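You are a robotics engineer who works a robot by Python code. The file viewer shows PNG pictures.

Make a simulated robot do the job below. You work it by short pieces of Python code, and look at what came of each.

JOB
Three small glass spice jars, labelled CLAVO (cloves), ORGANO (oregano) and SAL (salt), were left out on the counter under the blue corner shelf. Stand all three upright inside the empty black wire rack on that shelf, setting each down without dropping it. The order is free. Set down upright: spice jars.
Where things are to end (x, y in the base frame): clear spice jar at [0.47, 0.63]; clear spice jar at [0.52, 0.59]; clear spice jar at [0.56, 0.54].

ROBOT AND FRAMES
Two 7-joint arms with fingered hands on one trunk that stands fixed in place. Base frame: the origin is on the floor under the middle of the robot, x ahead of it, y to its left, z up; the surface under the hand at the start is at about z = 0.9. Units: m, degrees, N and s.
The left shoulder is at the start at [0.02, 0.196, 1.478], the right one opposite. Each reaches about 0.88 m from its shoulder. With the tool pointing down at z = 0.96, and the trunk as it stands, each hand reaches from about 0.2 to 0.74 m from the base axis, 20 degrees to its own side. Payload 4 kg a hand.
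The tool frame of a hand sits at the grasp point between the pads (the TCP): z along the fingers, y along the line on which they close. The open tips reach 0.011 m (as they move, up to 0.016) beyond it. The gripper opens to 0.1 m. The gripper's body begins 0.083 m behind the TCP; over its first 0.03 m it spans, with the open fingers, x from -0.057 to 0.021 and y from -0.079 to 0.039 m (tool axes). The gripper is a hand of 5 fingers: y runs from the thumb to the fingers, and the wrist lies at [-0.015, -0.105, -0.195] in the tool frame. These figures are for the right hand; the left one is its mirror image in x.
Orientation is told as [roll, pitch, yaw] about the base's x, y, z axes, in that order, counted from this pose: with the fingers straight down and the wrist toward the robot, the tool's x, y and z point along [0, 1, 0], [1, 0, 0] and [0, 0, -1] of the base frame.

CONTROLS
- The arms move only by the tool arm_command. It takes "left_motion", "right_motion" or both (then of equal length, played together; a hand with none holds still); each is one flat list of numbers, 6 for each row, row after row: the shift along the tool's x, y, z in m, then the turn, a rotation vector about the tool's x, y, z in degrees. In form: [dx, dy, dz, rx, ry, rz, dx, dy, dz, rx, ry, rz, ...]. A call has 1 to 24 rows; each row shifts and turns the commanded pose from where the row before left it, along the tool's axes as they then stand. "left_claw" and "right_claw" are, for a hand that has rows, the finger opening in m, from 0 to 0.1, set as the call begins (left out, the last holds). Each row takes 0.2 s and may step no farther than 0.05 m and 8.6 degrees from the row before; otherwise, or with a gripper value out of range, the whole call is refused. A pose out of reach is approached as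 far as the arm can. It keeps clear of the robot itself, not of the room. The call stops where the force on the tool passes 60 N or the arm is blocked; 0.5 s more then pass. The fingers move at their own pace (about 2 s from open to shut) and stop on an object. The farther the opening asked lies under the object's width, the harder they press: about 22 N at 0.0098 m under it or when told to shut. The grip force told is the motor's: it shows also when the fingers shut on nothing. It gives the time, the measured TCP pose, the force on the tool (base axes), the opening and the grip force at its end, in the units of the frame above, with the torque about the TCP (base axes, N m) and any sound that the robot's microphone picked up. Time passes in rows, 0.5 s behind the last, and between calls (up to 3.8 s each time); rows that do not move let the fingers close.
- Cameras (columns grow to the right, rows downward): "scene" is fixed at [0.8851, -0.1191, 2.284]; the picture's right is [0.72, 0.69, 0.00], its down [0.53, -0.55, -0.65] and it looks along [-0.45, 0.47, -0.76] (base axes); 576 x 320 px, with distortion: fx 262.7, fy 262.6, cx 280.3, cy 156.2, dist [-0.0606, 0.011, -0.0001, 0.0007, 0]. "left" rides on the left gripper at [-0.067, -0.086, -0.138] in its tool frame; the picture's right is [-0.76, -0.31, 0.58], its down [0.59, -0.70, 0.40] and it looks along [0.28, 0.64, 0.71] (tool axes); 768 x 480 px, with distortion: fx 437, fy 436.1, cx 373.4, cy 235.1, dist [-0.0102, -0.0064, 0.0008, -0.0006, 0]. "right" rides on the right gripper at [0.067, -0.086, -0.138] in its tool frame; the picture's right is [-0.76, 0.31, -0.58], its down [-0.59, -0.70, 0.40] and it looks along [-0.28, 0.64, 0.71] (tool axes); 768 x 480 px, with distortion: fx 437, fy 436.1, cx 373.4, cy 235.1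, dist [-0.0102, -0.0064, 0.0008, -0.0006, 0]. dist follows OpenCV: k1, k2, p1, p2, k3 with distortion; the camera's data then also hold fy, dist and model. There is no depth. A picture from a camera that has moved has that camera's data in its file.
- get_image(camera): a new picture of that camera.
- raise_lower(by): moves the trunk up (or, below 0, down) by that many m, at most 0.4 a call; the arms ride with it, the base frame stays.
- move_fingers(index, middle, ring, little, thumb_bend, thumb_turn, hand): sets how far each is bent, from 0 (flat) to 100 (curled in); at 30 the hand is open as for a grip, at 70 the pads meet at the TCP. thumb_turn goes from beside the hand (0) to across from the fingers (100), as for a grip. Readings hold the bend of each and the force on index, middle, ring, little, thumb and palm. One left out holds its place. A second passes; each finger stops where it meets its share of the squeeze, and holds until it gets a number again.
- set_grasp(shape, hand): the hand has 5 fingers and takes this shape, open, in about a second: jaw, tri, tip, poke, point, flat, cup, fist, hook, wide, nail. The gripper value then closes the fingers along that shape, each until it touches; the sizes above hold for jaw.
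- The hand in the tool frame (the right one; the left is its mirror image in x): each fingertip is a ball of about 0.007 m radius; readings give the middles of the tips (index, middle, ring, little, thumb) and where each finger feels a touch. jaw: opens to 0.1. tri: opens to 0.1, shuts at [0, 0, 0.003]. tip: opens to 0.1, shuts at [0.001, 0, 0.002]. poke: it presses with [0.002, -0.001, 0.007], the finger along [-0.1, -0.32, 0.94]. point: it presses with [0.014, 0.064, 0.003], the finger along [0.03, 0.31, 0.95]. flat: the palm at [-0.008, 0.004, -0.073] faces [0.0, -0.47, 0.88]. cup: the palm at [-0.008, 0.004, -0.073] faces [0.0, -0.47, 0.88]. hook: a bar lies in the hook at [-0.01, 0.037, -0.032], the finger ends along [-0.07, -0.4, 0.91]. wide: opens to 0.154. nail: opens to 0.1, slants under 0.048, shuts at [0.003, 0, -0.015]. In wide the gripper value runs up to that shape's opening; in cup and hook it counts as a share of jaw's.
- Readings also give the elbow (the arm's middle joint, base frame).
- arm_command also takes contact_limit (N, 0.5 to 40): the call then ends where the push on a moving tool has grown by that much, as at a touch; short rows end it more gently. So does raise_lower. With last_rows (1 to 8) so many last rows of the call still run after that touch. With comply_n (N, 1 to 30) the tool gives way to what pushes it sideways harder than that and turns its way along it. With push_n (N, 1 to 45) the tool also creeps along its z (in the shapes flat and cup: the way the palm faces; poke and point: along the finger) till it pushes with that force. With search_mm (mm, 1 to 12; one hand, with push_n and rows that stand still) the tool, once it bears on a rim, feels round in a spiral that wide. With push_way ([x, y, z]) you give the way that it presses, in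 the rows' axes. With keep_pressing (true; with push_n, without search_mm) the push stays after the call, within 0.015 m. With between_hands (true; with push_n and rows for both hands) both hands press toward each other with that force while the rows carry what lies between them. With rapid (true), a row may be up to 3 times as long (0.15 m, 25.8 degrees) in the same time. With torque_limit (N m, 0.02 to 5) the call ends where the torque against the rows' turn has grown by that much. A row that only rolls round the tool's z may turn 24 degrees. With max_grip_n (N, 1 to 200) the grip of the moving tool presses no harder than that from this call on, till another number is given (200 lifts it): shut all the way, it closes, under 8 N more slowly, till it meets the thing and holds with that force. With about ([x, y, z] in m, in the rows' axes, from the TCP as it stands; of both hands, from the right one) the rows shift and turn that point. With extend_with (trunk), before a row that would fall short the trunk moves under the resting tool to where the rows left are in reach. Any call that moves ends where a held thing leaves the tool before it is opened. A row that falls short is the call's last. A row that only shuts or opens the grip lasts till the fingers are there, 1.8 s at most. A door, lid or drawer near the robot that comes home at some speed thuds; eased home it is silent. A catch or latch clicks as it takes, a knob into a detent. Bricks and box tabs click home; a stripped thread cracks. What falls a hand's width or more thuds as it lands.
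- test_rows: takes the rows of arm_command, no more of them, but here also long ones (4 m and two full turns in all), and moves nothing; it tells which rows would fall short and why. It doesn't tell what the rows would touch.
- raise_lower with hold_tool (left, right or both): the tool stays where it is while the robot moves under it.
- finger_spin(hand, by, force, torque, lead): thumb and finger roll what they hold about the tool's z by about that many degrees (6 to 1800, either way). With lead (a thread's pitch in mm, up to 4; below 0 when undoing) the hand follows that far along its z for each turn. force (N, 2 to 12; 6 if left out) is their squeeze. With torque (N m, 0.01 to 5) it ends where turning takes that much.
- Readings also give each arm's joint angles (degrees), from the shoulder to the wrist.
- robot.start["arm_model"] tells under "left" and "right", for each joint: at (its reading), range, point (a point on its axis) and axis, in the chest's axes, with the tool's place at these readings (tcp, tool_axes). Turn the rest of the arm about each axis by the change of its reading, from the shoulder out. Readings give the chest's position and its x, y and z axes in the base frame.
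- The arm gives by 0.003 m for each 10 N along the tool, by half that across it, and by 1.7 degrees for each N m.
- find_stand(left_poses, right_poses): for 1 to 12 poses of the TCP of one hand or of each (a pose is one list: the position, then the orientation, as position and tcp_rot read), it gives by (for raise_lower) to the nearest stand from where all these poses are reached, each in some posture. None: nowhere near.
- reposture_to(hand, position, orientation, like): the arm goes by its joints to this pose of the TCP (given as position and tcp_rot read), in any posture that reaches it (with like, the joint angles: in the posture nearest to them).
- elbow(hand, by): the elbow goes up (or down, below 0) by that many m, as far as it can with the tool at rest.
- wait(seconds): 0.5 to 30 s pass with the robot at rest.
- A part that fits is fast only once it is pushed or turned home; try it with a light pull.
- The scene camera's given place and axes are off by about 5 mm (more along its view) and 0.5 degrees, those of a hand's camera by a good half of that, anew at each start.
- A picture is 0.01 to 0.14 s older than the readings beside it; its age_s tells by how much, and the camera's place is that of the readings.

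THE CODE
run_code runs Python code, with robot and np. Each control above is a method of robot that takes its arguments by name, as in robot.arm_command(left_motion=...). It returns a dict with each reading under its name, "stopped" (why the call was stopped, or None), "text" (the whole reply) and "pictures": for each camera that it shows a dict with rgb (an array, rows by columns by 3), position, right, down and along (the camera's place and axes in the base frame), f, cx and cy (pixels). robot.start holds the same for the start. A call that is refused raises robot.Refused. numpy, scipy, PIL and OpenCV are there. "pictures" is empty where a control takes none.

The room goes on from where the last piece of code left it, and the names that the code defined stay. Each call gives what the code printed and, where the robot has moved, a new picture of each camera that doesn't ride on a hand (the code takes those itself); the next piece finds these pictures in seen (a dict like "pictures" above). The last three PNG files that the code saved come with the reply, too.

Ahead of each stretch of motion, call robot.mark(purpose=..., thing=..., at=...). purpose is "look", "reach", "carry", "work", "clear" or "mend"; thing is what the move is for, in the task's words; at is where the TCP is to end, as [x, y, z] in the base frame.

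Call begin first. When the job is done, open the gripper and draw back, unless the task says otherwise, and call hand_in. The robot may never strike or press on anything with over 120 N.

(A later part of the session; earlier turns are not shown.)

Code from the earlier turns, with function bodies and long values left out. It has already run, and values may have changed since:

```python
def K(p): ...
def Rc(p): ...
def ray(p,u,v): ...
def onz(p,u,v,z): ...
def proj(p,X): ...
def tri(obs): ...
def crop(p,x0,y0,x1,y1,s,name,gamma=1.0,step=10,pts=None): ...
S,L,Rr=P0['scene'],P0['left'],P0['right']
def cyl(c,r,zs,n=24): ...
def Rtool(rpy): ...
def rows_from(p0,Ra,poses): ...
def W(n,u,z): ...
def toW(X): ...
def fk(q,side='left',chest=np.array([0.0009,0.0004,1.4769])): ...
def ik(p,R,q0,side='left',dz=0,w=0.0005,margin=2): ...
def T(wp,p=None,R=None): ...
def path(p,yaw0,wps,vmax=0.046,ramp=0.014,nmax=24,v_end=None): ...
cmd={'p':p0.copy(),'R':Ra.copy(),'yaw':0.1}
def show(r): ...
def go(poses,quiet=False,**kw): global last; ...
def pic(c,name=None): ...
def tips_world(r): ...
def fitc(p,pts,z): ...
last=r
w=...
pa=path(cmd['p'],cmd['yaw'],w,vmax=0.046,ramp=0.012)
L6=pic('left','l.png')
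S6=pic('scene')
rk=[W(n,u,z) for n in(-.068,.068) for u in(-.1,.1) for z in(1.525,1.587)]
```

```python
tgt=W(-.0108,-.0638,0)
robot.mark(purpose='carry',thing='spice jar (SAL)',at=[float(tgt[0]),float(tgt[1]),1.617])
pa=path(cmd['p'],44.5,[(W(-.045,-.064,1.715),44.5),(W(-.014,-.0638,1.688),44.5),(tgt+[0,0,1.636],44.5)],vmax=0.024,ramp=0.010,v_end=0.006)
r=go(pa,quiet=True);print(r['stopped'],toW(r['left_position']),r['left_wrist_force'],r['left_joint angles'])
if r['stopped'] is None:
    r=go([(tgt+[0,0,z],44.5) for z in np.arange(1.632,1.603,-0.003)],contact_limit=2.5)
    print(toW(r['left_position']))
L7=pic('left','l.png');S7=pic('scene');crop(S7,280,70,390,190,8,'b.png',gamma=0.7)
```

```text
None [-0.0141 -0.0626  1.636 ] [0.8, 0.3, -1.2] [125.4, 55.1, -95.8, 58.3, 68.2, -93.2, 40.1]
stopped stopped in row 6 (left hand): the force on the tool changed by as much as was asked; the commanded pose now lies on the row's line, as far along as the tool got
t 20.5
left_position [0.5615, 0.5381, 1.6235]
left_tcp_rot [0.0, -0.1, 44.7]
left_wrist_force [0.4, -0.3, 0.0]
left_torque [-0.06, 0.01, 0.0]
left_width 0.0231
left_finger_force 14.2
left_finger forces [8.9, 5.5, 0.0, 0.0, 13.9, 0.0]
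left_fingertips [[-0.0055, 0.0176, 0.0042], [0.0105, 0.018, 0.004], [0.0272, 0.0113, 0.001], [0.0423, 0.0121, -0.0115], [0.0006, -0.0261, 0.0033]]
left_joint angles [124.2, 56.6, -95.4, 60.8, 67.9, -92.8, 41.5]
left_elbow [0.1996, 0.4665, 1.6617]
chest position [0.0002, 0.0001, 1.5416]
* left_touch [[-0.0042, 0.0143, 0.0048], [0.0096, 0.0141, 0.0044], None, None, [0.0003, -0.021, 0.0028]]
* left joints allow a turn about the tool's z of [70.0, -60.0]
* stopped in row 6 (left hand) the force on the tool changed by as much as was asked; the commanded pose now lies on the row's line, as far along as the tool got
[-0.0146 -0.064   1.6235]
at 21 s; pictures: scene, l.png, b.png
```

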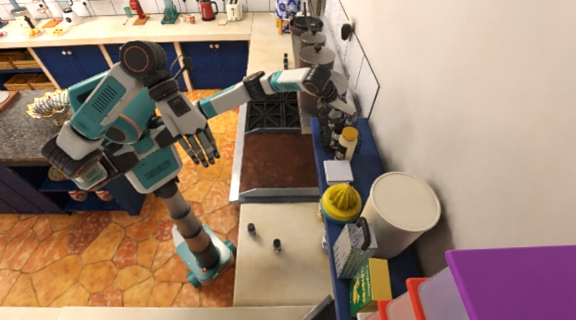

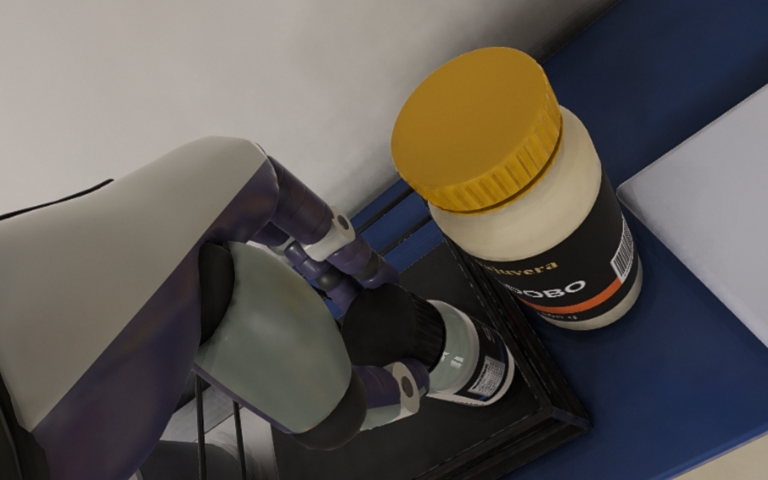

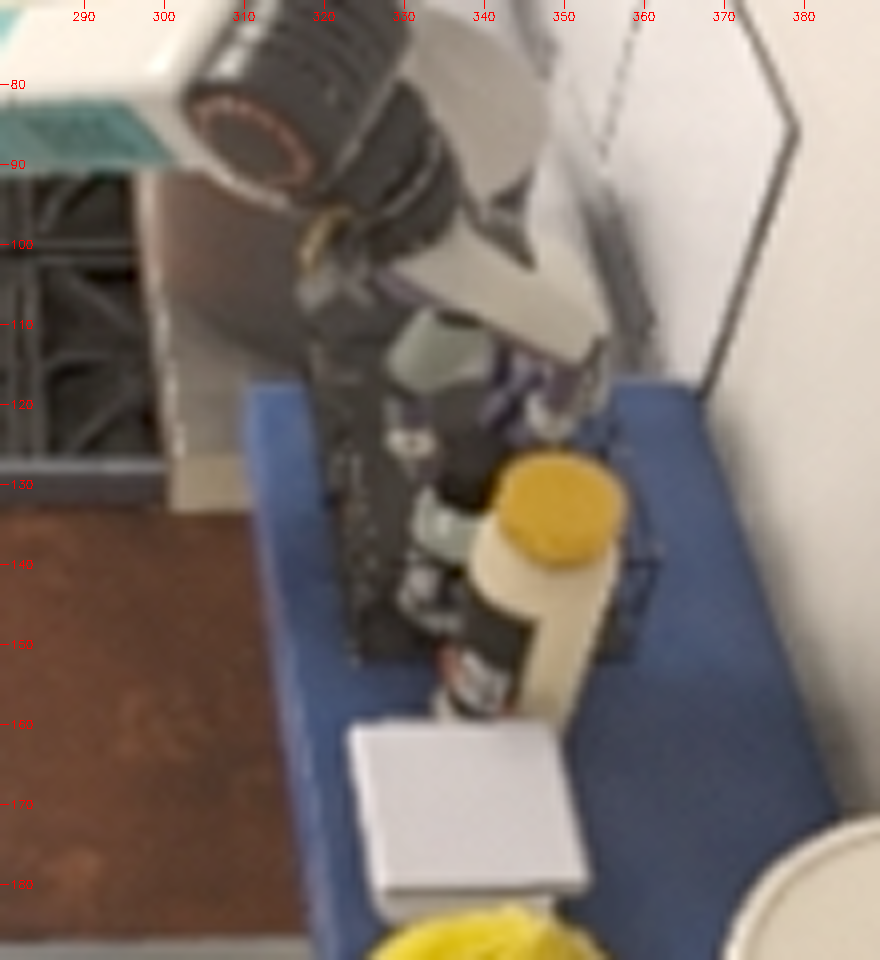

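```python
r=robot.wait(seconds=0.5);print(r.get('left_mean force'),r['left_wrist_force'],r['left_position'])
crop(L7,400,270,620,480,5,'a.png',gamma=0.4,pts=[W(n,u,z) for n in(-.068,.068) for u in(-.1,.1) for z in(1.525,1.587)])
X,e=tri([(L7,592,427),(L6,548,321),(S,323.7,152)]);print(toW(X),e)
```

```text
[-0.18, -0.33, -0.42] [0.5, 0.6, -0.6] [0.5612, 0.538, 1.6236]
[-0.066  -0.0981  1.5235] [0.0017, 0.0006, 0.0019]
at 21 s; pictures: scene, a.png
```

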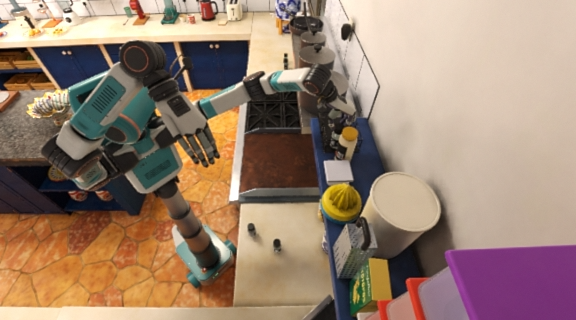

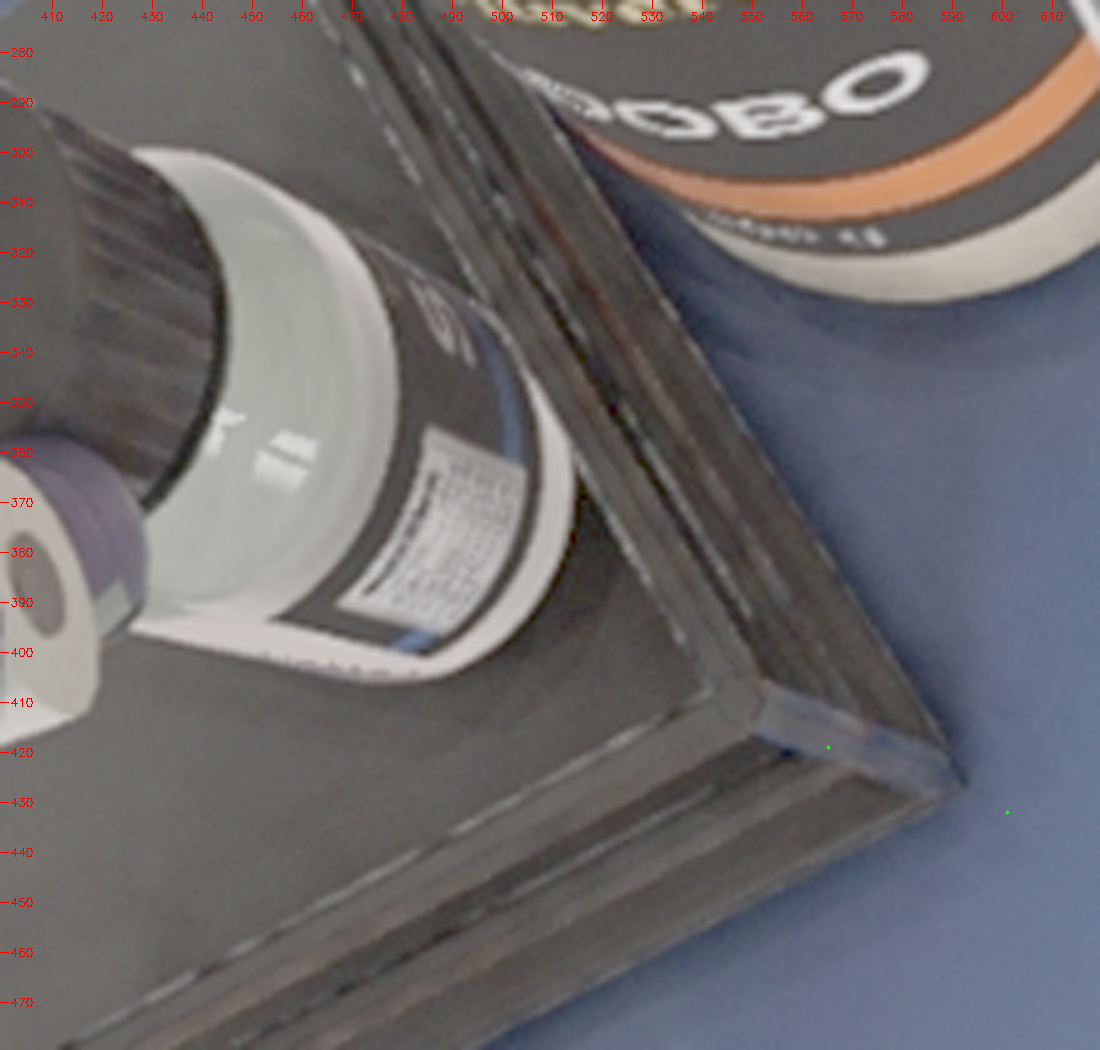

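```python
here=np.array(last['left_position'])
robot.mark(purpose='clear',thing='spice jar (SAL)',at=[float(here[0]),float(here[1]),1.67])
cmd['p']=here.copy();cmd['R']=Rtool(last['left_tcp_rot']);y0=last['left_tcp_rot'][2]
r=go([(here+[0,0,-0.001],y0)],left_claw=0.066,quiet=True);print(r['stopped'],r['left_width'],r['left_finger forces'],r['left_wrist_force'],toW(r['left_position']))
if r['left_width']>0.055:
    r=go(path(cmd['p'],y0,[(here+[0,0,0.046],44.5)],vmax=0.02,ramp=0.010))
L8=pic('left','l.png')
```

```text
None 0.0262 [0.7, 0.5, 0.0, 0.0, 0.7, 0.1] [0.1, 0.7, 1.0] [-0.0149 -0.0638  1.6234]
at 22 s; pictures: scene, l.png
```

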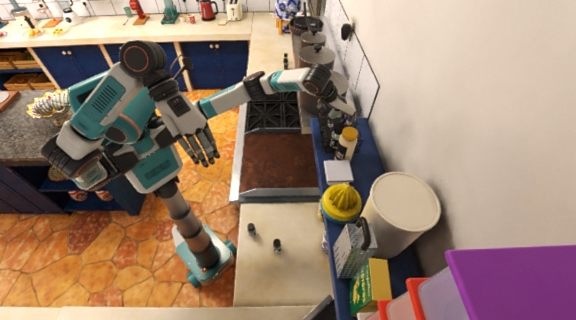

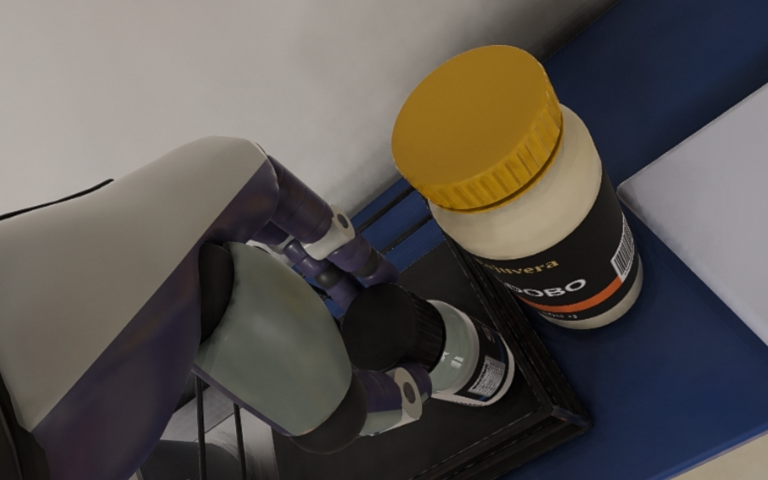

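```python
r=robot.arm_command(left_motion=[0]*6,left_claw=0.066);last=r;print(r['t'],r['stopped'],r['left_width'],r['left_finger forces'],r['left_wrist_force'],toW(r['left_position']))
if r['left_width']>0.055:
    r=go(path(cmd['p'],y0,[(here+[0,0,0.046],44.5)],vmax=0.02,ramp=0.010))
L8=pic('left','l.png')
```

```text
22.8 None 0.0669 [0.0, 0.0, 0.1, 0.0, 0.0, 0.0] [0.3, 0.1, -0.4] [-0.0151 -0.0643  1.6232]
stopped None
t 24.0
left_position [0.5612, 0.5392, 1.6689]
left_tcp_rot [0.0, -0.1, 44.7]
left_wrist_force [-0.3, 0.4, 0.9]
left_torque [0.03, 0.04, 0.0]
left_width 0.0669
left_finger_force 0.1
left_finger forces [0.0, 0.0, 0.0, 0.0, 0.1, 0.0]
left_fingertips [[-0.0057, 0.0402, 0.0041], [0.011, 0.0395, 0.0043], [0.0266, 0.0407, 0.0003], [0.0427, 0.0414, -0.0152], [-0.0014, -0.041, 0.0029]]
left_joint angles [126.9, 50.6, -93.7, 50.4, 67.1, -95.1, 35.6]
left_elbow [0.2141, 0.4391, 1.6853]
chest position [-0.0001, -0.0, 1.5417]
* left joints allow a turn about the tool's z of [50.0, -40.0]
at 24 s; pictures: scene, l.png
```

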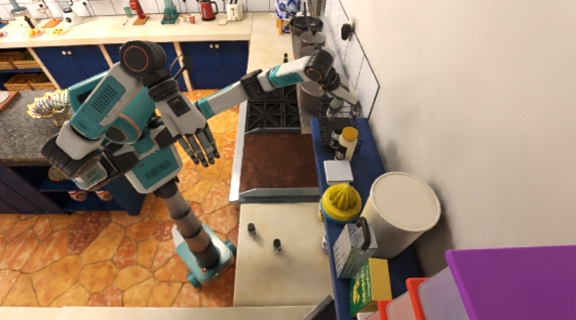

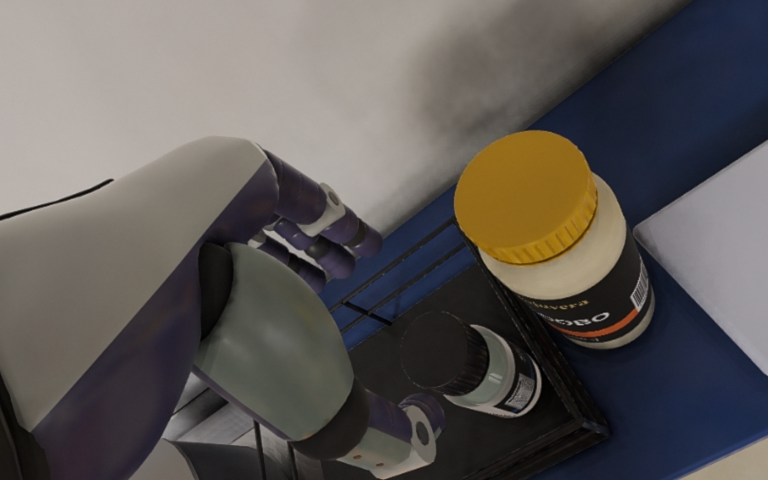

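```python
for p_,uv in [(L,(618.3,308.5)),(Rr,(26.5,345)),(S,(276.4,241.7))]: print('B',onz(p_,*uv,1.002))
for p_,uv in [(L,(594,237.3)),(Rr,(125.3,285.8)),(S,(293.1,272.8))]: print('C',onz(p_,*uv,1.002))
for p_,uv in [(L,(691.2,369.5)),(S,(250.5,226.3))]: print('A',onz(p_,*uv,1.002))
yb=25
w=[(W(-.09,-.07,1.678),44.5),(W(-.20,-.10,1.62),42),(W(-.26,-.16,1.42),35),([.505,.252,1.18],27),([.518,.243,1.055],yb)]
pa=path(cmd['p'],cmd['yaw'],w,vmax=0.048,ramp=0.014);print(len(pa))
for a,b in pa: print(toW(a),round(b,1))
print(T(pa,cmd['p'],cmd['R']))
print(T(pa[2::3]+[([.518,.243,.993],yb),([.515,.25,1.12],27),(W(-.245,-.13,1.40),36),(W(-.21,-.04,1.61),43),(W(-.15,-.005,1.71),44.5),(W(-.04,0,1.715),44.5),(W(-.008,0,1.69),44.5),(W(-.008,0,1.61),44.5)],cmd['p'],cmd['R']))
```

```text
B [0.5168 0.2421 1.002 ]
B [0.5109 0.2452 1.002 ]
B [0.5122 0.2429 1.002 ]
C [0.6776 0.1855 1.002 ]
C [0.6745 0.1889 1.002 ]
C [0.6746 0.1881 1.002 ]
A [0.3587 0.2105 1.002 ]
A [0.3561 0.2089 1.002 ]
20
[-0.0275 -0.0644  1.6729] 44.5
[-0.054  -0.0657  1.6769] 44.5
[-0.0938 -0.0707  1.6779] 44.5
[-0.1374 -0.0783  1.6664] 44.0
[-0.1762 -0.0877  1.6439] 43.0
[-0.2045 -0.1044  1.6125] 41.7
[-0.2217 -0.1215  1.5736] 40.3
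[-0.2349 -0.1347  1.5316] 38.8
[-0.2459 -0.1457  1.4884] 37.3
[-0.2553 -0.1552  1.4445] 35.8
[-0.2631 -0.1643  1.4001] 34.3
[-0.2659 -0.1766  1.356 ] 32.7
[-0.2647 -0.1909  1.3124] 31.0
[-0.2615 -0.2055  1.2689] 29.5
[-0.2579 -0.2185  1.2251] 28.1
[-0.2555 -0.2284  1.1803] 27.0
[-0.2544 -0.2354  1.1349] 26.1
[-0.2535 -0.2403  1.095 ] 25.5
[-0.2528 -0.2429  1.0684] 25.1
[-0.2525 -0.244   1.055 ] 25.0
every row is in reach
every row is in reach
at 24 s; pictures: scene
```

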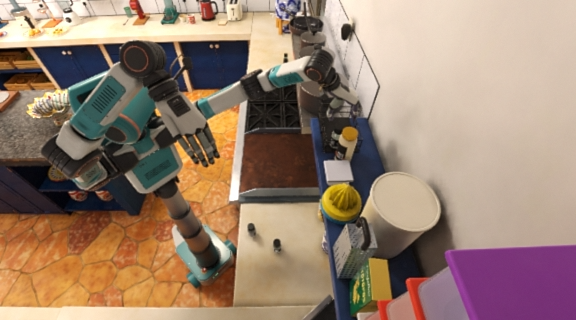

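```python
robot.mark(purpose='reach',thing='spice jar (middle one on the counter)',at=[0.519,0.243,0.994])
r=go(pa)
L9=pic('left','l.png');crop(L9,380,260,580,430,6,'a.png',gamma=0.55)
```

```text
stopped None
t 28.7
left_position [0.5189, 0.2443, 1.0546]
left_tcp_rot [0.1, 0.0, 25.4]
left_wrist_force [-0.8, 0.0, 0.9]
left_torque [-0.02, -0.02, 0.01]
left_width 0.067
left_finger_force 0.0
left_finger forces [0.1, 0.0, 0.1, 0.1, 0.0, 0.1]
left_fingertips [[-0.0057, 0.0402, 0.0041], [0.011, 0.0395, 0.0043], [0.0266, 0.0407, 0.0003], [0.0427, 0.0414, -0.0152], [-0.0014, -0.041, 0.0029]]
left_joint angles [72.1, 43.6, -116.7, 94.3, 26.0, -59.2, 111.3]
left_elbow [0.2696, 0.4129, 1.449]
chest position [-0.0002, -0.0001, 1.542]
* left joints allow a turn about the tool's z of [160.0, -140.0]
at 29 s; pictures: scene, l.png, a.png
```

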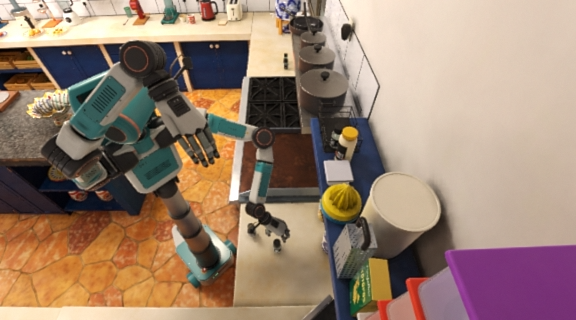

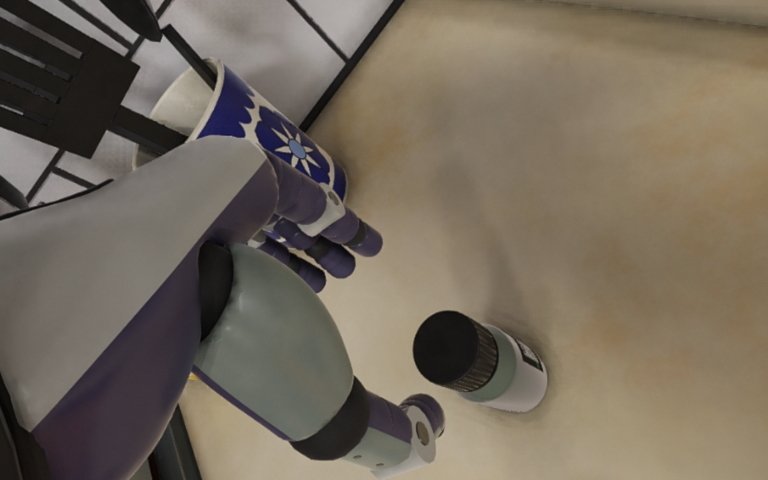

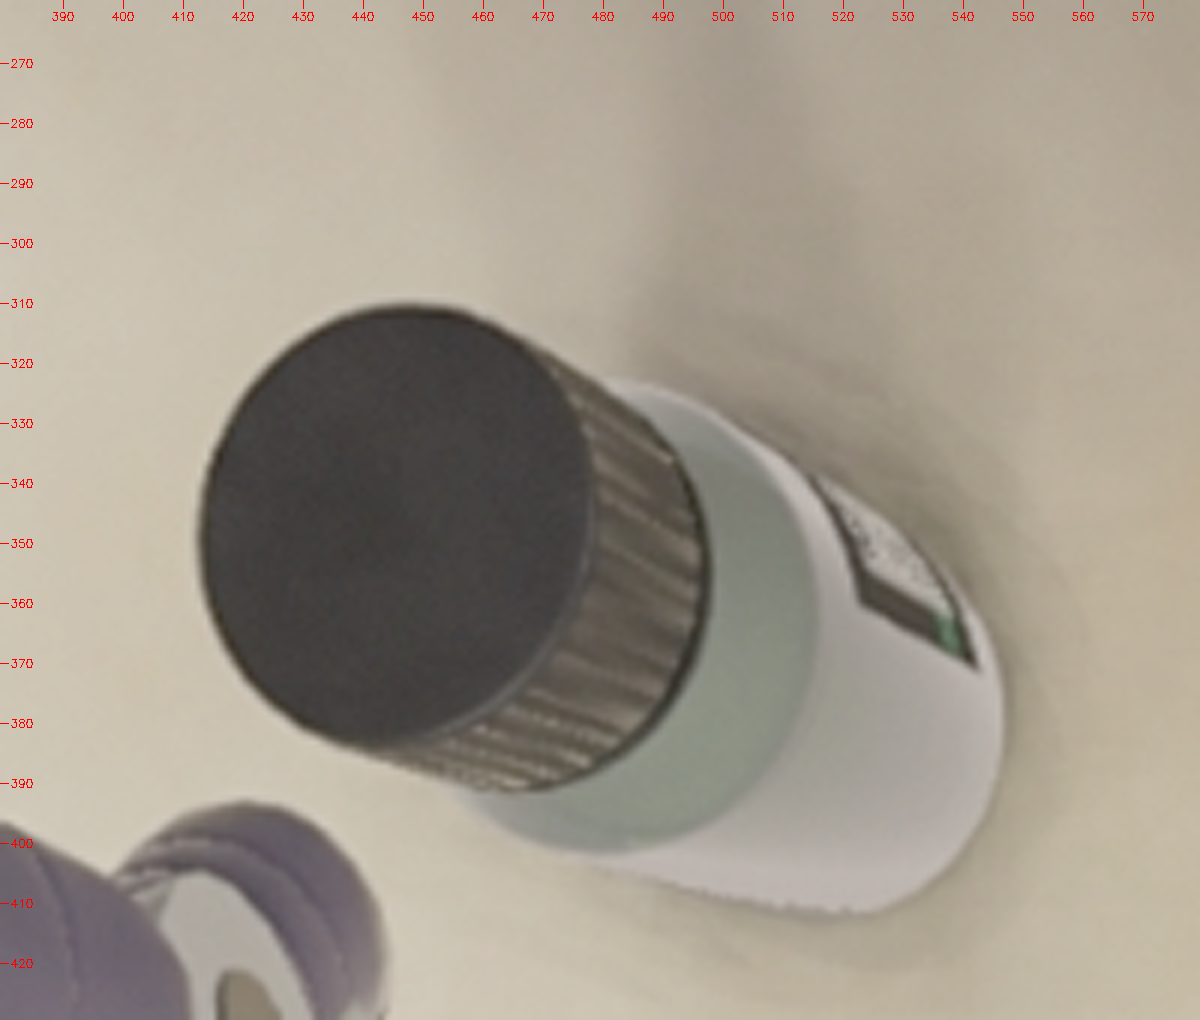

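```python
topB=[(448,309.7),(430,315),(418,328),(412.4,348),(417,367),(428,379),(444,384),(461,378),(473,364),(479,344),(476,327),(464,314)]
for z in (0.997,1.001,1.005): print(fitc(L9,topB,z))
cB=fitc(L9,topB,1.001)[:3]
Rb=Rtool([0,0,yb]);g=cB-Rb@np.array([0.003,-0.002,0]);g[2]=0.9945
err=np.array(last['left_position'])-cmd['p'];print('g',g,'err',err)
g[:2]-=err[:2]
assert np.linalg.norm(g[:2]-cmd['p'][:2])<0.015
robot.mark(purpose='reach',thing='spice jar (ORGANO)',at=[float(x) for x in g])
r=go(path(cmd['p'],cmd['yaw'],[([g[0],g[1],1.02],yb),(g,yb)],vmax=0.022,ramp=0.010,v_end=0.007))
L10=pic('left')
r=robot.arm_command(left_motion=[0]*6,left_claw=0.015,max_grip_n=14);last=r;show(r)
L11=pic('left');crop(L10,330,260,520,415,5,'a.png',gamma=0.5);crop(L11,330,260,520,415,5,'b.png',gamma=0.5)
```

```text
[0.5219 0.2475 0.997  0.0182 0.0002]
[0.5208 0.2455 1.001  0.0178 0.0002]
[0.5197 0.2435 1.005  0.0175 0.0002]
g [0.5239 0.2436 0.9945] err [ 0.0009  0.0013 -0.0004]
stopped None
t 29.9
left_position [0.5246, 0.2434, 0.9947]
left_tcp_rot [0.1, 0.1, 25.4]
left_wrist_force [-0.1, -0.4, -0.1]
left_torque [-0.01, 0.02, 0.0]
left_width 0.067
left_finger_force 0.0
left_finger forces [0.0, 0.1, 0.0, 0.1, 0.0, 0.1]
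left_fingertips [[-0.0057, 0.0402, 0.0041], [0.011, 0.0395, 0.0043], [0.0266, 0.0407, 0.0003], [0.0427, 0.0414, -0.0152], [-0.0014, -0.041, 0.0029]]
left_joint angles [65.4, 38.1, -116.8, 82.8, 22.7, -53.3, 114.1]
left_elbow [0.2759, 0.3892, 1.4094]
chest position [-0.0001, -0.0008, 1.5431]
* left joints allow a turn about the tool's z of [120.0, -100.0]
stopped None
t 31.8
left_position [0.5243, 0.2432, 0.9948]
left_tcp_rot [0.2, -0.1, 25.4]
left_wrist_force [1.1, -0.4, 1.3]
left_torque [0.01, -0.05, 0.01]
left_width 0.0266
left_finger_force 9.3
left_finger forces [5.5, 4.3, 0.1, 0.0, 9.4, 0.0]
left_fingertips [[-0.0057, 0.0168, 0.0037], [0.0115, 0.0186, 0.0037], [0.026, 0.01, 0.0], [0.0428, 0.0114, -0.0115], [0.0, -0.0282, 0.0025]]
left_joint angles [65.4, 38.1, -116.8, 82.8, 22.5, -53.5, 114.2]
left_elbow [0.2757, 0.3861, 1.4108]
chest position [-0.0004, -0.0007, 1.5431]
* left_mean force [0.1, -0.13, 0.3]
* left_touch [[-0.0054, 0.0119, 0.0042], [0.0089, 0.0128, 0.0047], None, None, [0.0012, -0.0229, 0.0027]]
* right_mean force [0.05, 0.05, 0.16]
* left joints allow a turn about the tool's z of [120.0, -100.0]
at 32 s; pictures: scene, a.png, b.png
```

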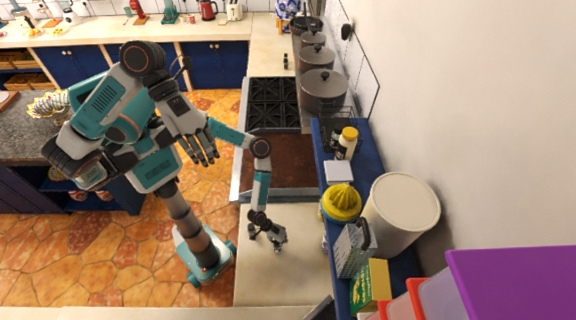

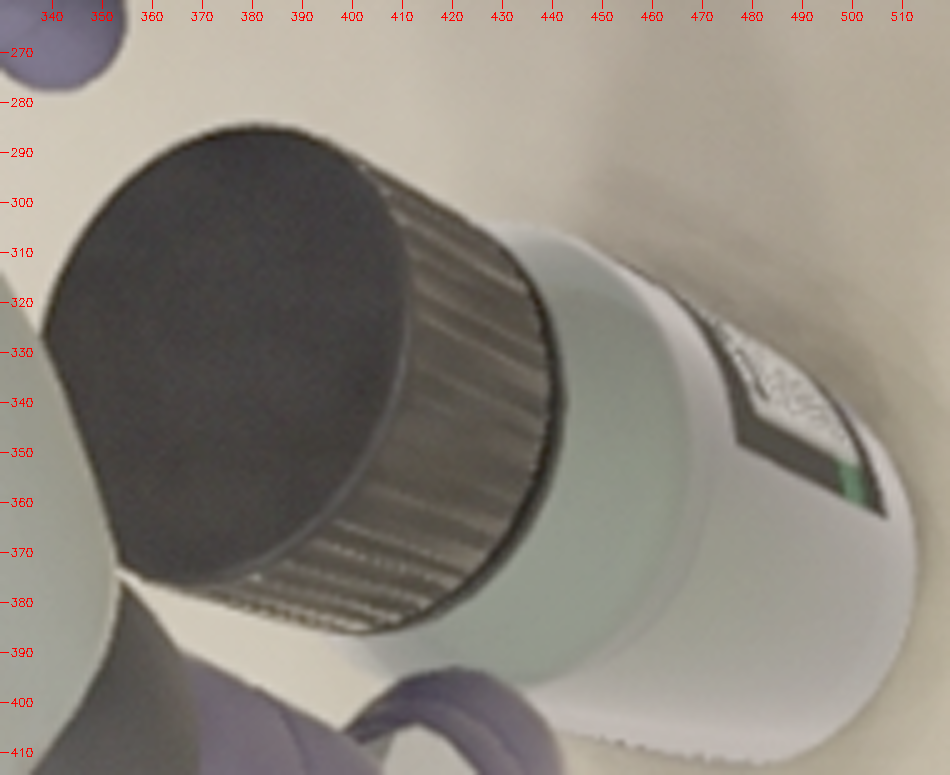

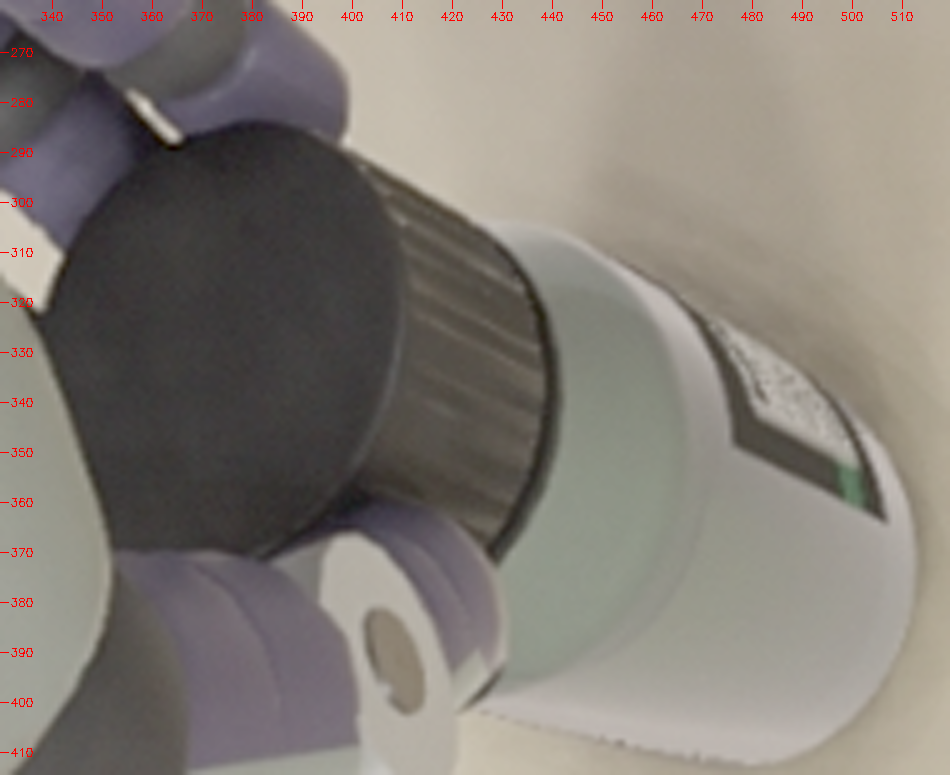

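```python
tgt=W(-.003,-.001,0)
robot.mark(purpose='carry',thing='spice jar (ORGANO)',at=[float(tgt[0]),float(tgt[1]),1.619])
w=[(cmd['p']+[-.001,.002,.06],26),(W(-.25,-.16,1.33),34),(W(-.215,-.05,1.60),42.5),(W(-.155,-.008,1.705),44.5),(W(-.05,-.001,1.716),44.5),(W(-.006,-.001,1.695),44.5)]
pa=path(cmd['p'],cmd['yaw'],w,vmax=0.048,ramp=0.012,v_end=0.012);print(len(pa))
for a,b in pa[-10:]: print(toW(a),round(b,1))
t=T(pa,cmd['p'],cmd['R']) if len(pa)<=24 else 'long';print(t)
if t.startswith('every'):
    r=go(pa)
    L12=pic('left','l.png')
```

```text
23
[-0.2309 -0.0722  1.544 ] 41.0
[-0.2198 -0.0553  1.586 ] 42.2
[-0.2048 -0.0407  1.6276] 43.1
[-0.1868 -0.0275  1.6684] 43.9
[-0.1604 -0.0111  1.7025] 44.5
[-0.1168 -0.0007  1.7118] 44.5
[-0.0704 -0.001   1.7155] 44.5
[-0.0358 -0.0007  1.7131] 44.5
[-0.0156 -0.0008  1.7016] 44.5
[-0.006 -0.001  1.695] 44.5
every row is in reach
stopped None
t 37.0
left_position [0.5239, 0.5885, 1.6946]
left_tcp_rot [0.0, -0.1, 44.6]
left_wrist_force [-0.1, 0.2, -0.4]
left_torque [0.02, -0.02, -0.01]
left_width 0.025
left_finger_force 14.0
left_finger forces [8.0, 6.0, 0.0, 0.1, 12.2, 0.0]
left_fingertips [[-0.0057, 0.0168, 0.0037], [0.0109, 0.0162, 0.004], [0.026, 0.01, 0.0], [0.0428, 0.0114, -0.0115], [-0.0008, -0.0272, 0.0026]]
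left_joint angles [132.3, 52.5, -96.0, 44.3, 67.4, -95.3, 26.5]
left_elbow [0.1954, 0.4499, 1.6979]
chest position [-0.0003, -0.0008, 1.5436]
* left_touch [[-0.0036, 0.0135, 0.004], [0.01, 0.0137, 0.0039], None, None, [0.0005, -0.0222, 0.0025]]
* left joints allow a turn about the tool's z of [40.0, -40.0]
at 37 s; pictures: scene, l.png
```

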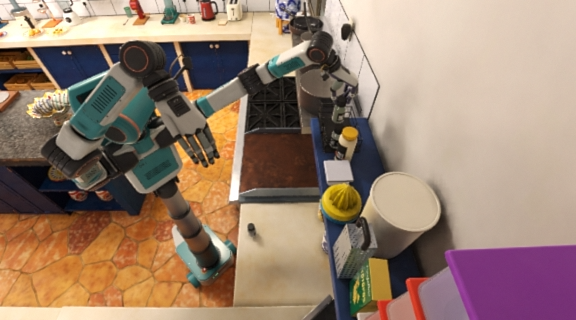

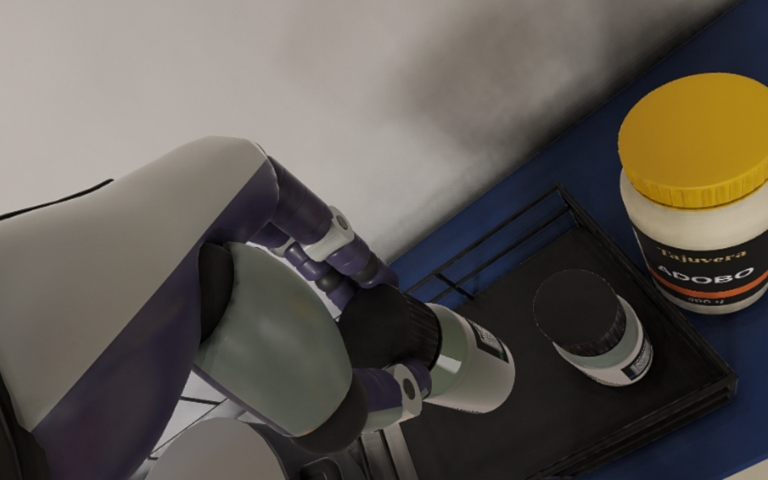

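```python
print('salt at',onz(L12,573,305,1.626),toW(onz(L12,573,305,1.626)))
r=go(path(cmd['p'],44.5,[(tgt+[0,0,1.629],44.5)],vmax=0.022,ramp=0.010,v_end=0.006),quiet=True);print(r['stopped'],toW(r['left_position']),r['left_wrist_force'])
if r['stopped'] is None:
    r=go([(tgt+[0,0,z],44.5) for z in np.arange(1.626,1.604,-0.003)],contact_limit=2.5)
    print(toW(r['left_position']))
L13=pic('left','l.png')
```

```text
salt at [0.5596 0.5408 1.626 ] [-0.0141 -0.0608  1.626 ]
None [-0.0047 -0.0055  1.6285] [-0.1, 0.1, -1.2]
stopped stopped in row 5 (left hand): the force on the tool changed by as much as was asked; the commanded pose now lies on the row's line, as far along as the tool got
t 40.9
left_position [0.5258, 0.5892, 1.6209]
left_tcp_rot [0.0, -0.1, 44.6]
left_wrist_force [0.4, -0.3, -1.4]
left_torque [0.04, 0.01, -0.01]
left_width 0.0251
left_finger_force 13.6
left_finger forces [7.9, 6.5, 0.1, 0.1, 12.8, 0.0]
left_fingertips [[-0.0057, 0.0161, 0.0042], [0.0112, 0.0185, 0.004], [0.026, 0.01, 0.0], [0.0428, 0.0114, -0.0115], [0.0001, -0.0263, 0.0036]]
left_joint angles [127.4, 62.6, -97.6, 61.2, 68.4, -91.6, 35.8]
left_elbow [0.1711, 0.4868, 1.6533]
chest position [0.0009, 0.0012, 1.5424]
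* left_touch [[-0.0038, 0.013, 0.0044], [0.0103, 0.013, 0.0046], None, None, [0.0011, -0.0216, 0.0029]]
* left joints allow a turn about the tool's z of [60.0, -60.0]
* stopped in row 5 (left hand) the force on the tool changed by as much as was asked; the commanded pose now lies on the row's line, as far along as the tool got
[-0.0042 -0.0026  1.6209]
at 41 s; pictures: scene, l.png
```

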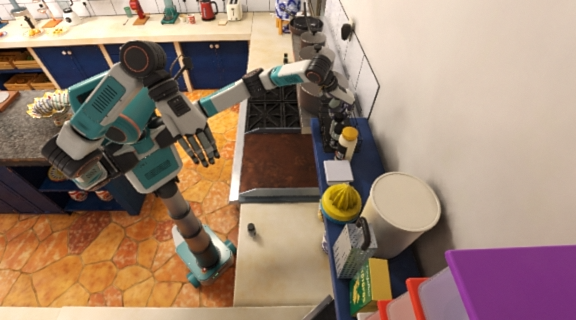

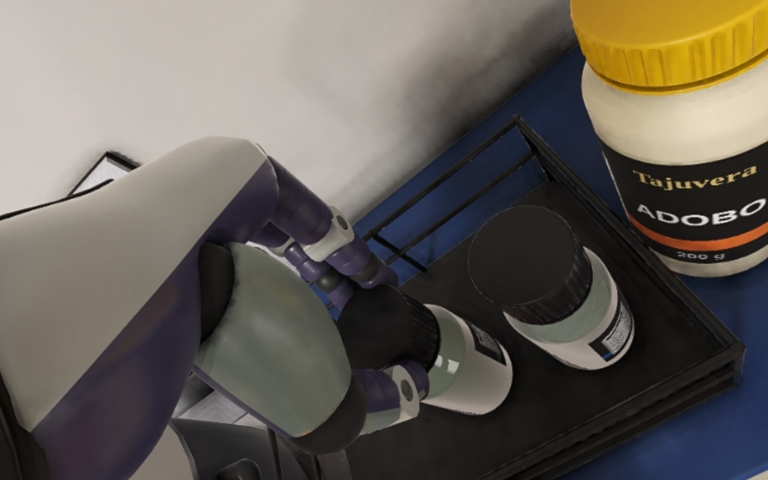

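```python
here=np.array(last['left_position']);y0=last['left_tcp_rot'][2]
r=go([(here+[0,0,-0.0022],y0)]*3,quiet=True);print(r['stopped'],toW(r['left_position']),r.get('left_mean force'),r['left_wrist_force'])
```

```text
None [-0.005  -0.0035  1.6189] [-0.02, -0.19, 2.54] [-0.5, -0.4, 3.5]
at 42 s; pictures: scene
```

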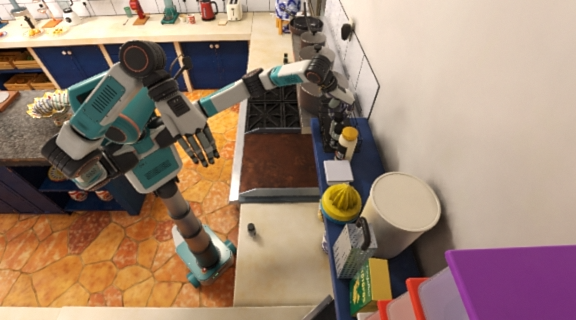

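```python
here=np.array(last['left_position'])
robot.mark(purpose='clear',thing='spice jar (ORGANO)',at=[float(here[0]),float(here[1]),1.668])
r=robot.arm_command(left_motion=[0]*6,left_claw=0.066);last=r;print(r['t'],r['stopped'],r['left_width'],r['left_finger forces'],r['left_wrist_force'],toW(r['left_position']))
if r['left_width']>0.055:
    r=go(path(cmd['p'],y0,[(np.r_[cmd['p'][:2],1.668],44.5)],vmax=0.02,ramp=0.010))
L14=pic('left','l.png')
ya=25
w=[(W(-.085,-.005,1.677),44.5),(W(-.20,-.03,1.62),42),(W(-.29,-.08,1.42),35),([.385,.235,1.18],27),([.364,.211,1.055],ya)]
pa=path(cmd['p'],cmd['yaw'],w,vmax=0.048,ramp=0.014);print(len(pa))
print(T(pa,cmd['p'],cmd['R']))
print(T(pa[2::3]+[([.364,.211,.993],ya),([.368,.218,1.08],26),(W(-.31,-.07,1.33),34),(W(-.225,.025,1.60),42.5),(W(-.155,.055,1.705),44.5),(W(-.05,.063,1.716),44.5),(W(-.012,.063,1.695),44.5),(W(-.012,.063,1.61),44.5)],cmd['p'],cmd['R']))
```

```text
44.5 None 0.0664 [0.1, 0.0, 0.0, 0.1, 0.0, 0.0] [-0.2, 1.2, -0.8] [-0.0032  0.0005  1.6187]
stopped None
t 45.7
left_position [0.525, 0.5902, 1.6661]
left_tcp_rot [-0.1, -0.1, 44.6]
left_wrist_force [0.3, 0.2, -0.3]
left_torque [-0.01, -0.02, 0.04]
left_width 0.0664
left_finger_force 0.0
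left_finger forces [0.0, 0.0, 0.1, 0.0, 0.1, 0.0]
left_fingertips [[-0.0058, 0.0398, 0.0048], [0.0112, 0.0404, 0.0035], [0.0275, 0.0413, -0.0004], [0.043, 0.0402, -0.0158], [0.0, -0.0411, 0.0033]]
left_joint angles [130.0, 56.7, -95.5, 51.3, 67.4, -94.2, 30.1]
left_elbow [0.1839, 0.4675, 1.6778]
chest position [0.0007, 0.0011, 1.5424]
* left joints allow a turn about the tool's z of [50.0, -50.0]
20
every row is in reach
left hand would fall short: row 9, 10 (row 9: joint 4 at its end (1 is at the shoulder); short by 0.069 m and 2.0 degrees; another posture of the arm reaches the last pose; with extend_with the robot looks for a place from which the rows are in reach)
at 46 s; pictures: scene, l.png
```

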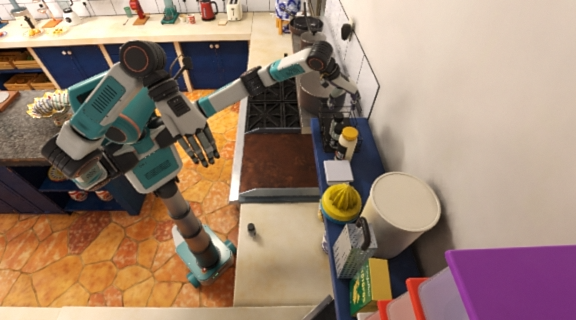

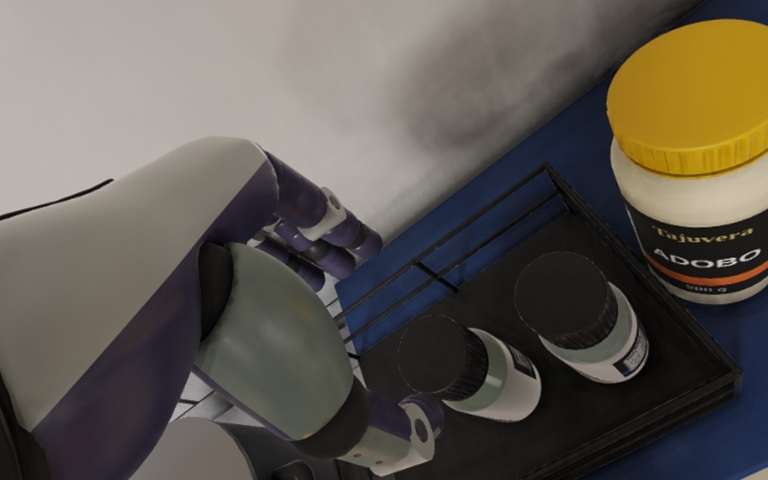

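```python
ya=18
w=[(W(-.085,-.005,1.677),44.5),(W(-.195,-.03,1.62),42),(W(-.245,-.09,1.42),34),([.405,.265,1.19],23),([.367,.215,1.09],ya+.5),([.364,.211,1.055],ya)]
pa=path(cmd['p'],cmd['yaw'],w,vmax=0.048,ramp=0.014);print(len(pa))
sh=np.array([.02,.197,1.542])
print([round(float(np.linalg.norm(a+Rtool([0,0,b])@[.015,-.105,-.195]-sh)),3) for a,b in pa])
print(T(pa,cmd['p'],cmd['R']))
gA=np.array([.364,.211,.9945])
wc=[(gA+[.002,.003,.055],ya+1),([.405,.28,1.20],25),(W(-.245,-.045,1.40),34),(W(-.21,.025,1.60),42.5),(W(-.155,.055,1.705),44.5),(W(-.05,.063,1.716),44.5),(W(-.012,.063,1.695),44.5)]
pc=path(gA,ya,wc,vmax=0.048,ramp=0.012,v_end=0.012);print(len(pc))
print([round(float(np.linalg.norm(a+Rtool([0,0,b])@[.015,-.105,-.195]-sh)),3) for a,b in pc])
print(T(pa[1::2]+[(gA,ya)]+pc[1::2]+[(W(-.012,.063,1.61),44.5)],cmd['p'],cmd['R']))
```

```text
20
[0.614, 0.593, 0.56, 0.518, 0.474, 0.435, 0.403, 0.376, 0.353, 0.334, 0.319, 0.31, 0.307, 0.31, 0.319, 0.331, 0.336, 0.35, 0.368, 0.378]
every row is in reach
23
[0.417, 0.398, 0.373, 0.351, 0.338, 0.327, 0.313, 0.303, 0.299, 0.301, 0.309, 0.322, 0.339, 0.362, 0.39, 0.425, 0.465, 0.508, 0.549, 0.588, 0.615, 0.625, 0.628]
every row is in reach
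at 46 s; pictures: scene
```

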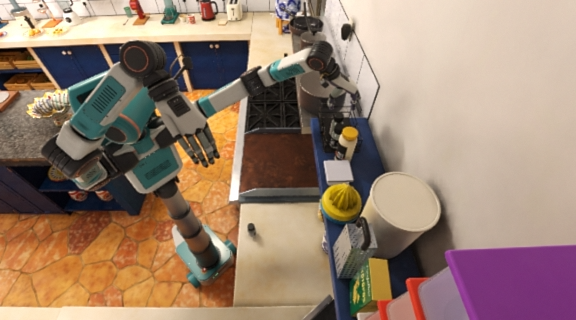

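```python
robot.mark(purpose='reach',thing='spice jar (CLAVO)',at=[0.364,0.211,0.9945])
r=go(pa)
L15=pic('left','l.png');crop(L15,380,260,580,430,6,'a.png',gamma=0.55)
```

```text
stopped None
t 50.2
left_position [0.3639, 0.2103, 1.0523]
left_tcp_rot [0.2, 0.2, 17.8]
left_wrist_force [0.7, 0.2, -0.5]
left_torque [0.03, -0.02, -0.04]
left_width 0.0664
left_finger_force 0.1
left_finger forces [0.1, 0.0, 0.1, 0.0, 0.0, 0.0]
left_fingertips [[-0.0058, 0.0398, 0.0048], [0.0112, 0.0404, 0.0035], [0.0275, 0.0413, -0.0004], [0.043, 0.0402, -0.0158], [0.0, -0.0411, 0.0033]]
left_joint angles [67.7, 51.4, -124.6, 121.0, 7.7, -73.2, 122.1]
left_elbow [0.2289, 0.4499, 1.4377]
chest position [-0.0, 0.0007, 1.5416]
* left joints allow a turn about the tool's z of [350.0, -90.0]
at 50 s; pictures: scene, l.png, a.png
```

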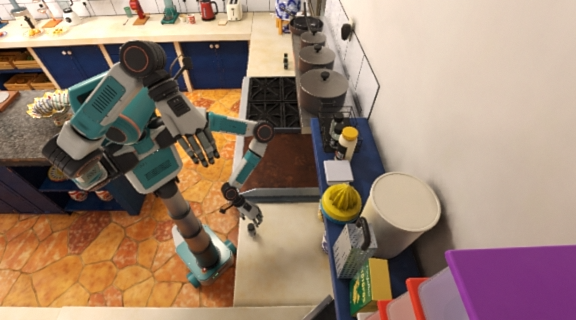

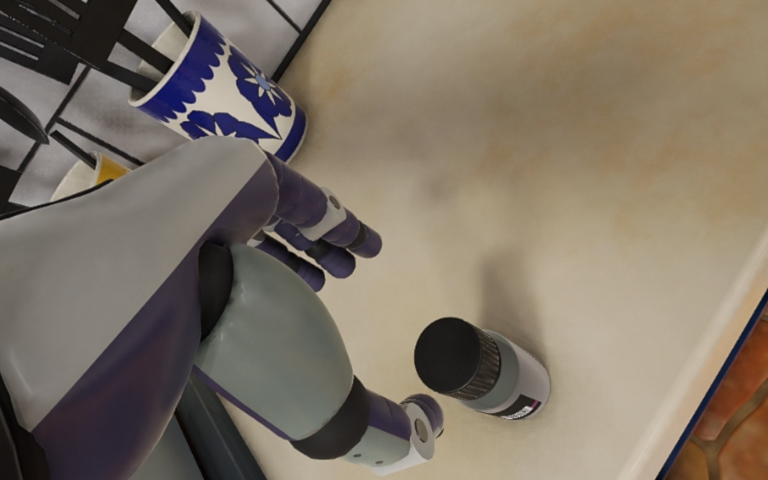

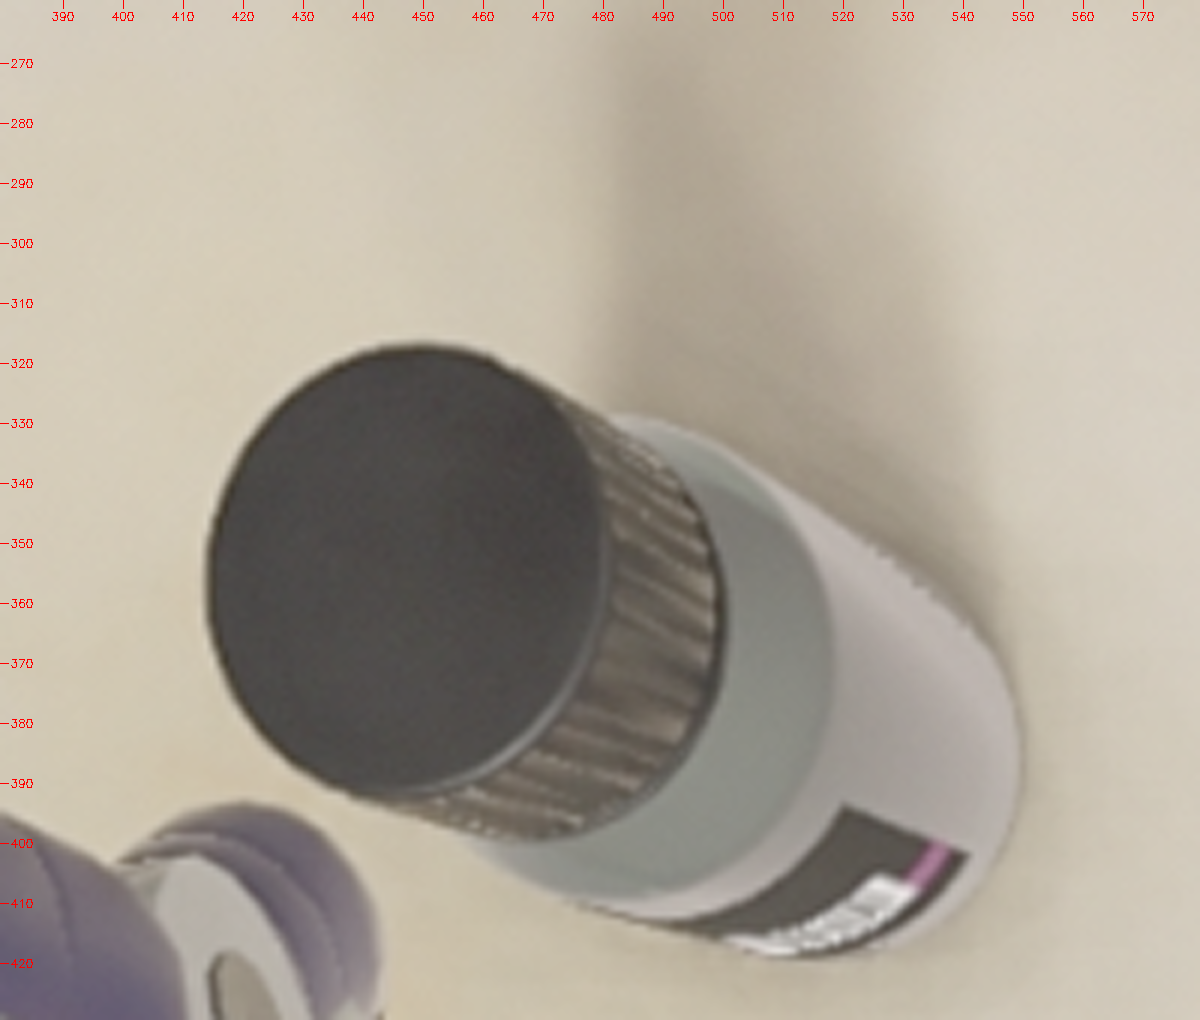

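```python
topA=[(450,316.3),(432,321.5),(420,334),(413.7,356),(418,375),(429,387.5),(446,392.5),(463,386.5),(476,372),(481.5,351),(478,333),(466,321.5)]
cA=fitc(L15,topA,1.001);print(cA);cA=cA[:3]
g=cA-Rtool([0,0,ya])@np.array([0.003,-0.002,0]);g[2]=0.9955
err=np.array(last['left_position'])-cmd['p'];print('g',g,'err',err)
g[:2]-=err[:2]
assert np.linalg.norm(g[:2]-cmd['p'][:2])<0.015
robot.mark(purpose='reach',thing='spice jar (CLAVO)',at=[float(x) for x in g])
r=go(path(cmd['p'],cmd['yaw'],[([g[0],g[1],1.02],ya),(g,ya)],vmax=0.022,ramp=0.010,v_end=0.007))
L16=pic('left')
r=robot.arm_command(left_motion=[0]*6,left_claw=0.015,max_grip_n=14);last=r;show(r)
L17=pic('left');crop(L16,330,260,520,425,5,'a.png',gamma=0.5);crop(L17,330,260,520,425,5,'b.png',gamma=0.5)
```

```text
[0.3606 0.2103 1.001  0.0176 0.0002]
g [0.3634 0.2081 0.9955] err [-0.0001 -0.0007 -0.0027]
stopped None
t 51.5
left_position [0.3637, 0.21, 0.9938]
left_tcp_rot [0.1, 0.2, 18.0]
left_wrist_force [0.1, -0.3, -0.4]
left_torque [0.01, -0.02, 0.01]
left_width 0.0664
left_finger_force 0.0
left_finger forces [0.0, 0.1, 0.1, 0.0, 0.0, 0.0]
left_fingertips [[-0.0058, 0.0398, 0.0048], [0.0112, 0.0404, 0.0035], [0.0275, 0.0413, -0.0004], [0.043, 0.0402, -0.0158], [0.0, -0.0411, 0.0033]]
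left_joint angles [60.6, 46.3, -124.4, 110.6, 3.3, -69.2, 126.1]
left_elbow [0.2342, 0.4271, 1.4032]
chest position [0.0005, 0.0009, 1.5419]
* left joints allow a turn about the tool's z of [350.0, -100.0]
stopped None
t 53.2
left_position [0.3637, 0.2098, 0.9939]
left_tcp_rot [0.1, 0.1, 18.0]
left_wrist_force [0.2, 0.3, 0.5]
left_torque [-0.02, -0.05, 0.05]
left_width 0.025
left_finger_force 9.6
left_finger forces [9.7, 5.2, 0.0, 0.1, 14.3, 0.0]
left_fingertips [[-0.0057, 0.0183, 0.004], [0.011, 0.0169, 0.0036], [0.027, 0.0092, -0.0002], [0.0428, 0.0109, -0.0103], [-0.0001, -0.0274, 0.0029]]
left_joint angles [60.6, 46.3, -124.4, 110.6, 3.3, -69.3, 126.2]
left_elbow [0.2342, 0.4271, 1.4032]
chest position [0.0006, 0.001, 1.5419]
* left_mean force [-0.22, 0.17, 0.27]
* left_touch [[-0.0049, 0.014, 0.0046], [0.0087, 0.013, 0.004], None, None, [0.0013, -0.0218, 0.0032]]
* right_mean force [0.22, -0.23, -0.23]
* left joints allow a turn about the tool's z of [350.0, -100.0]
at 53 s; pictures: scene, a.png, b.png
```

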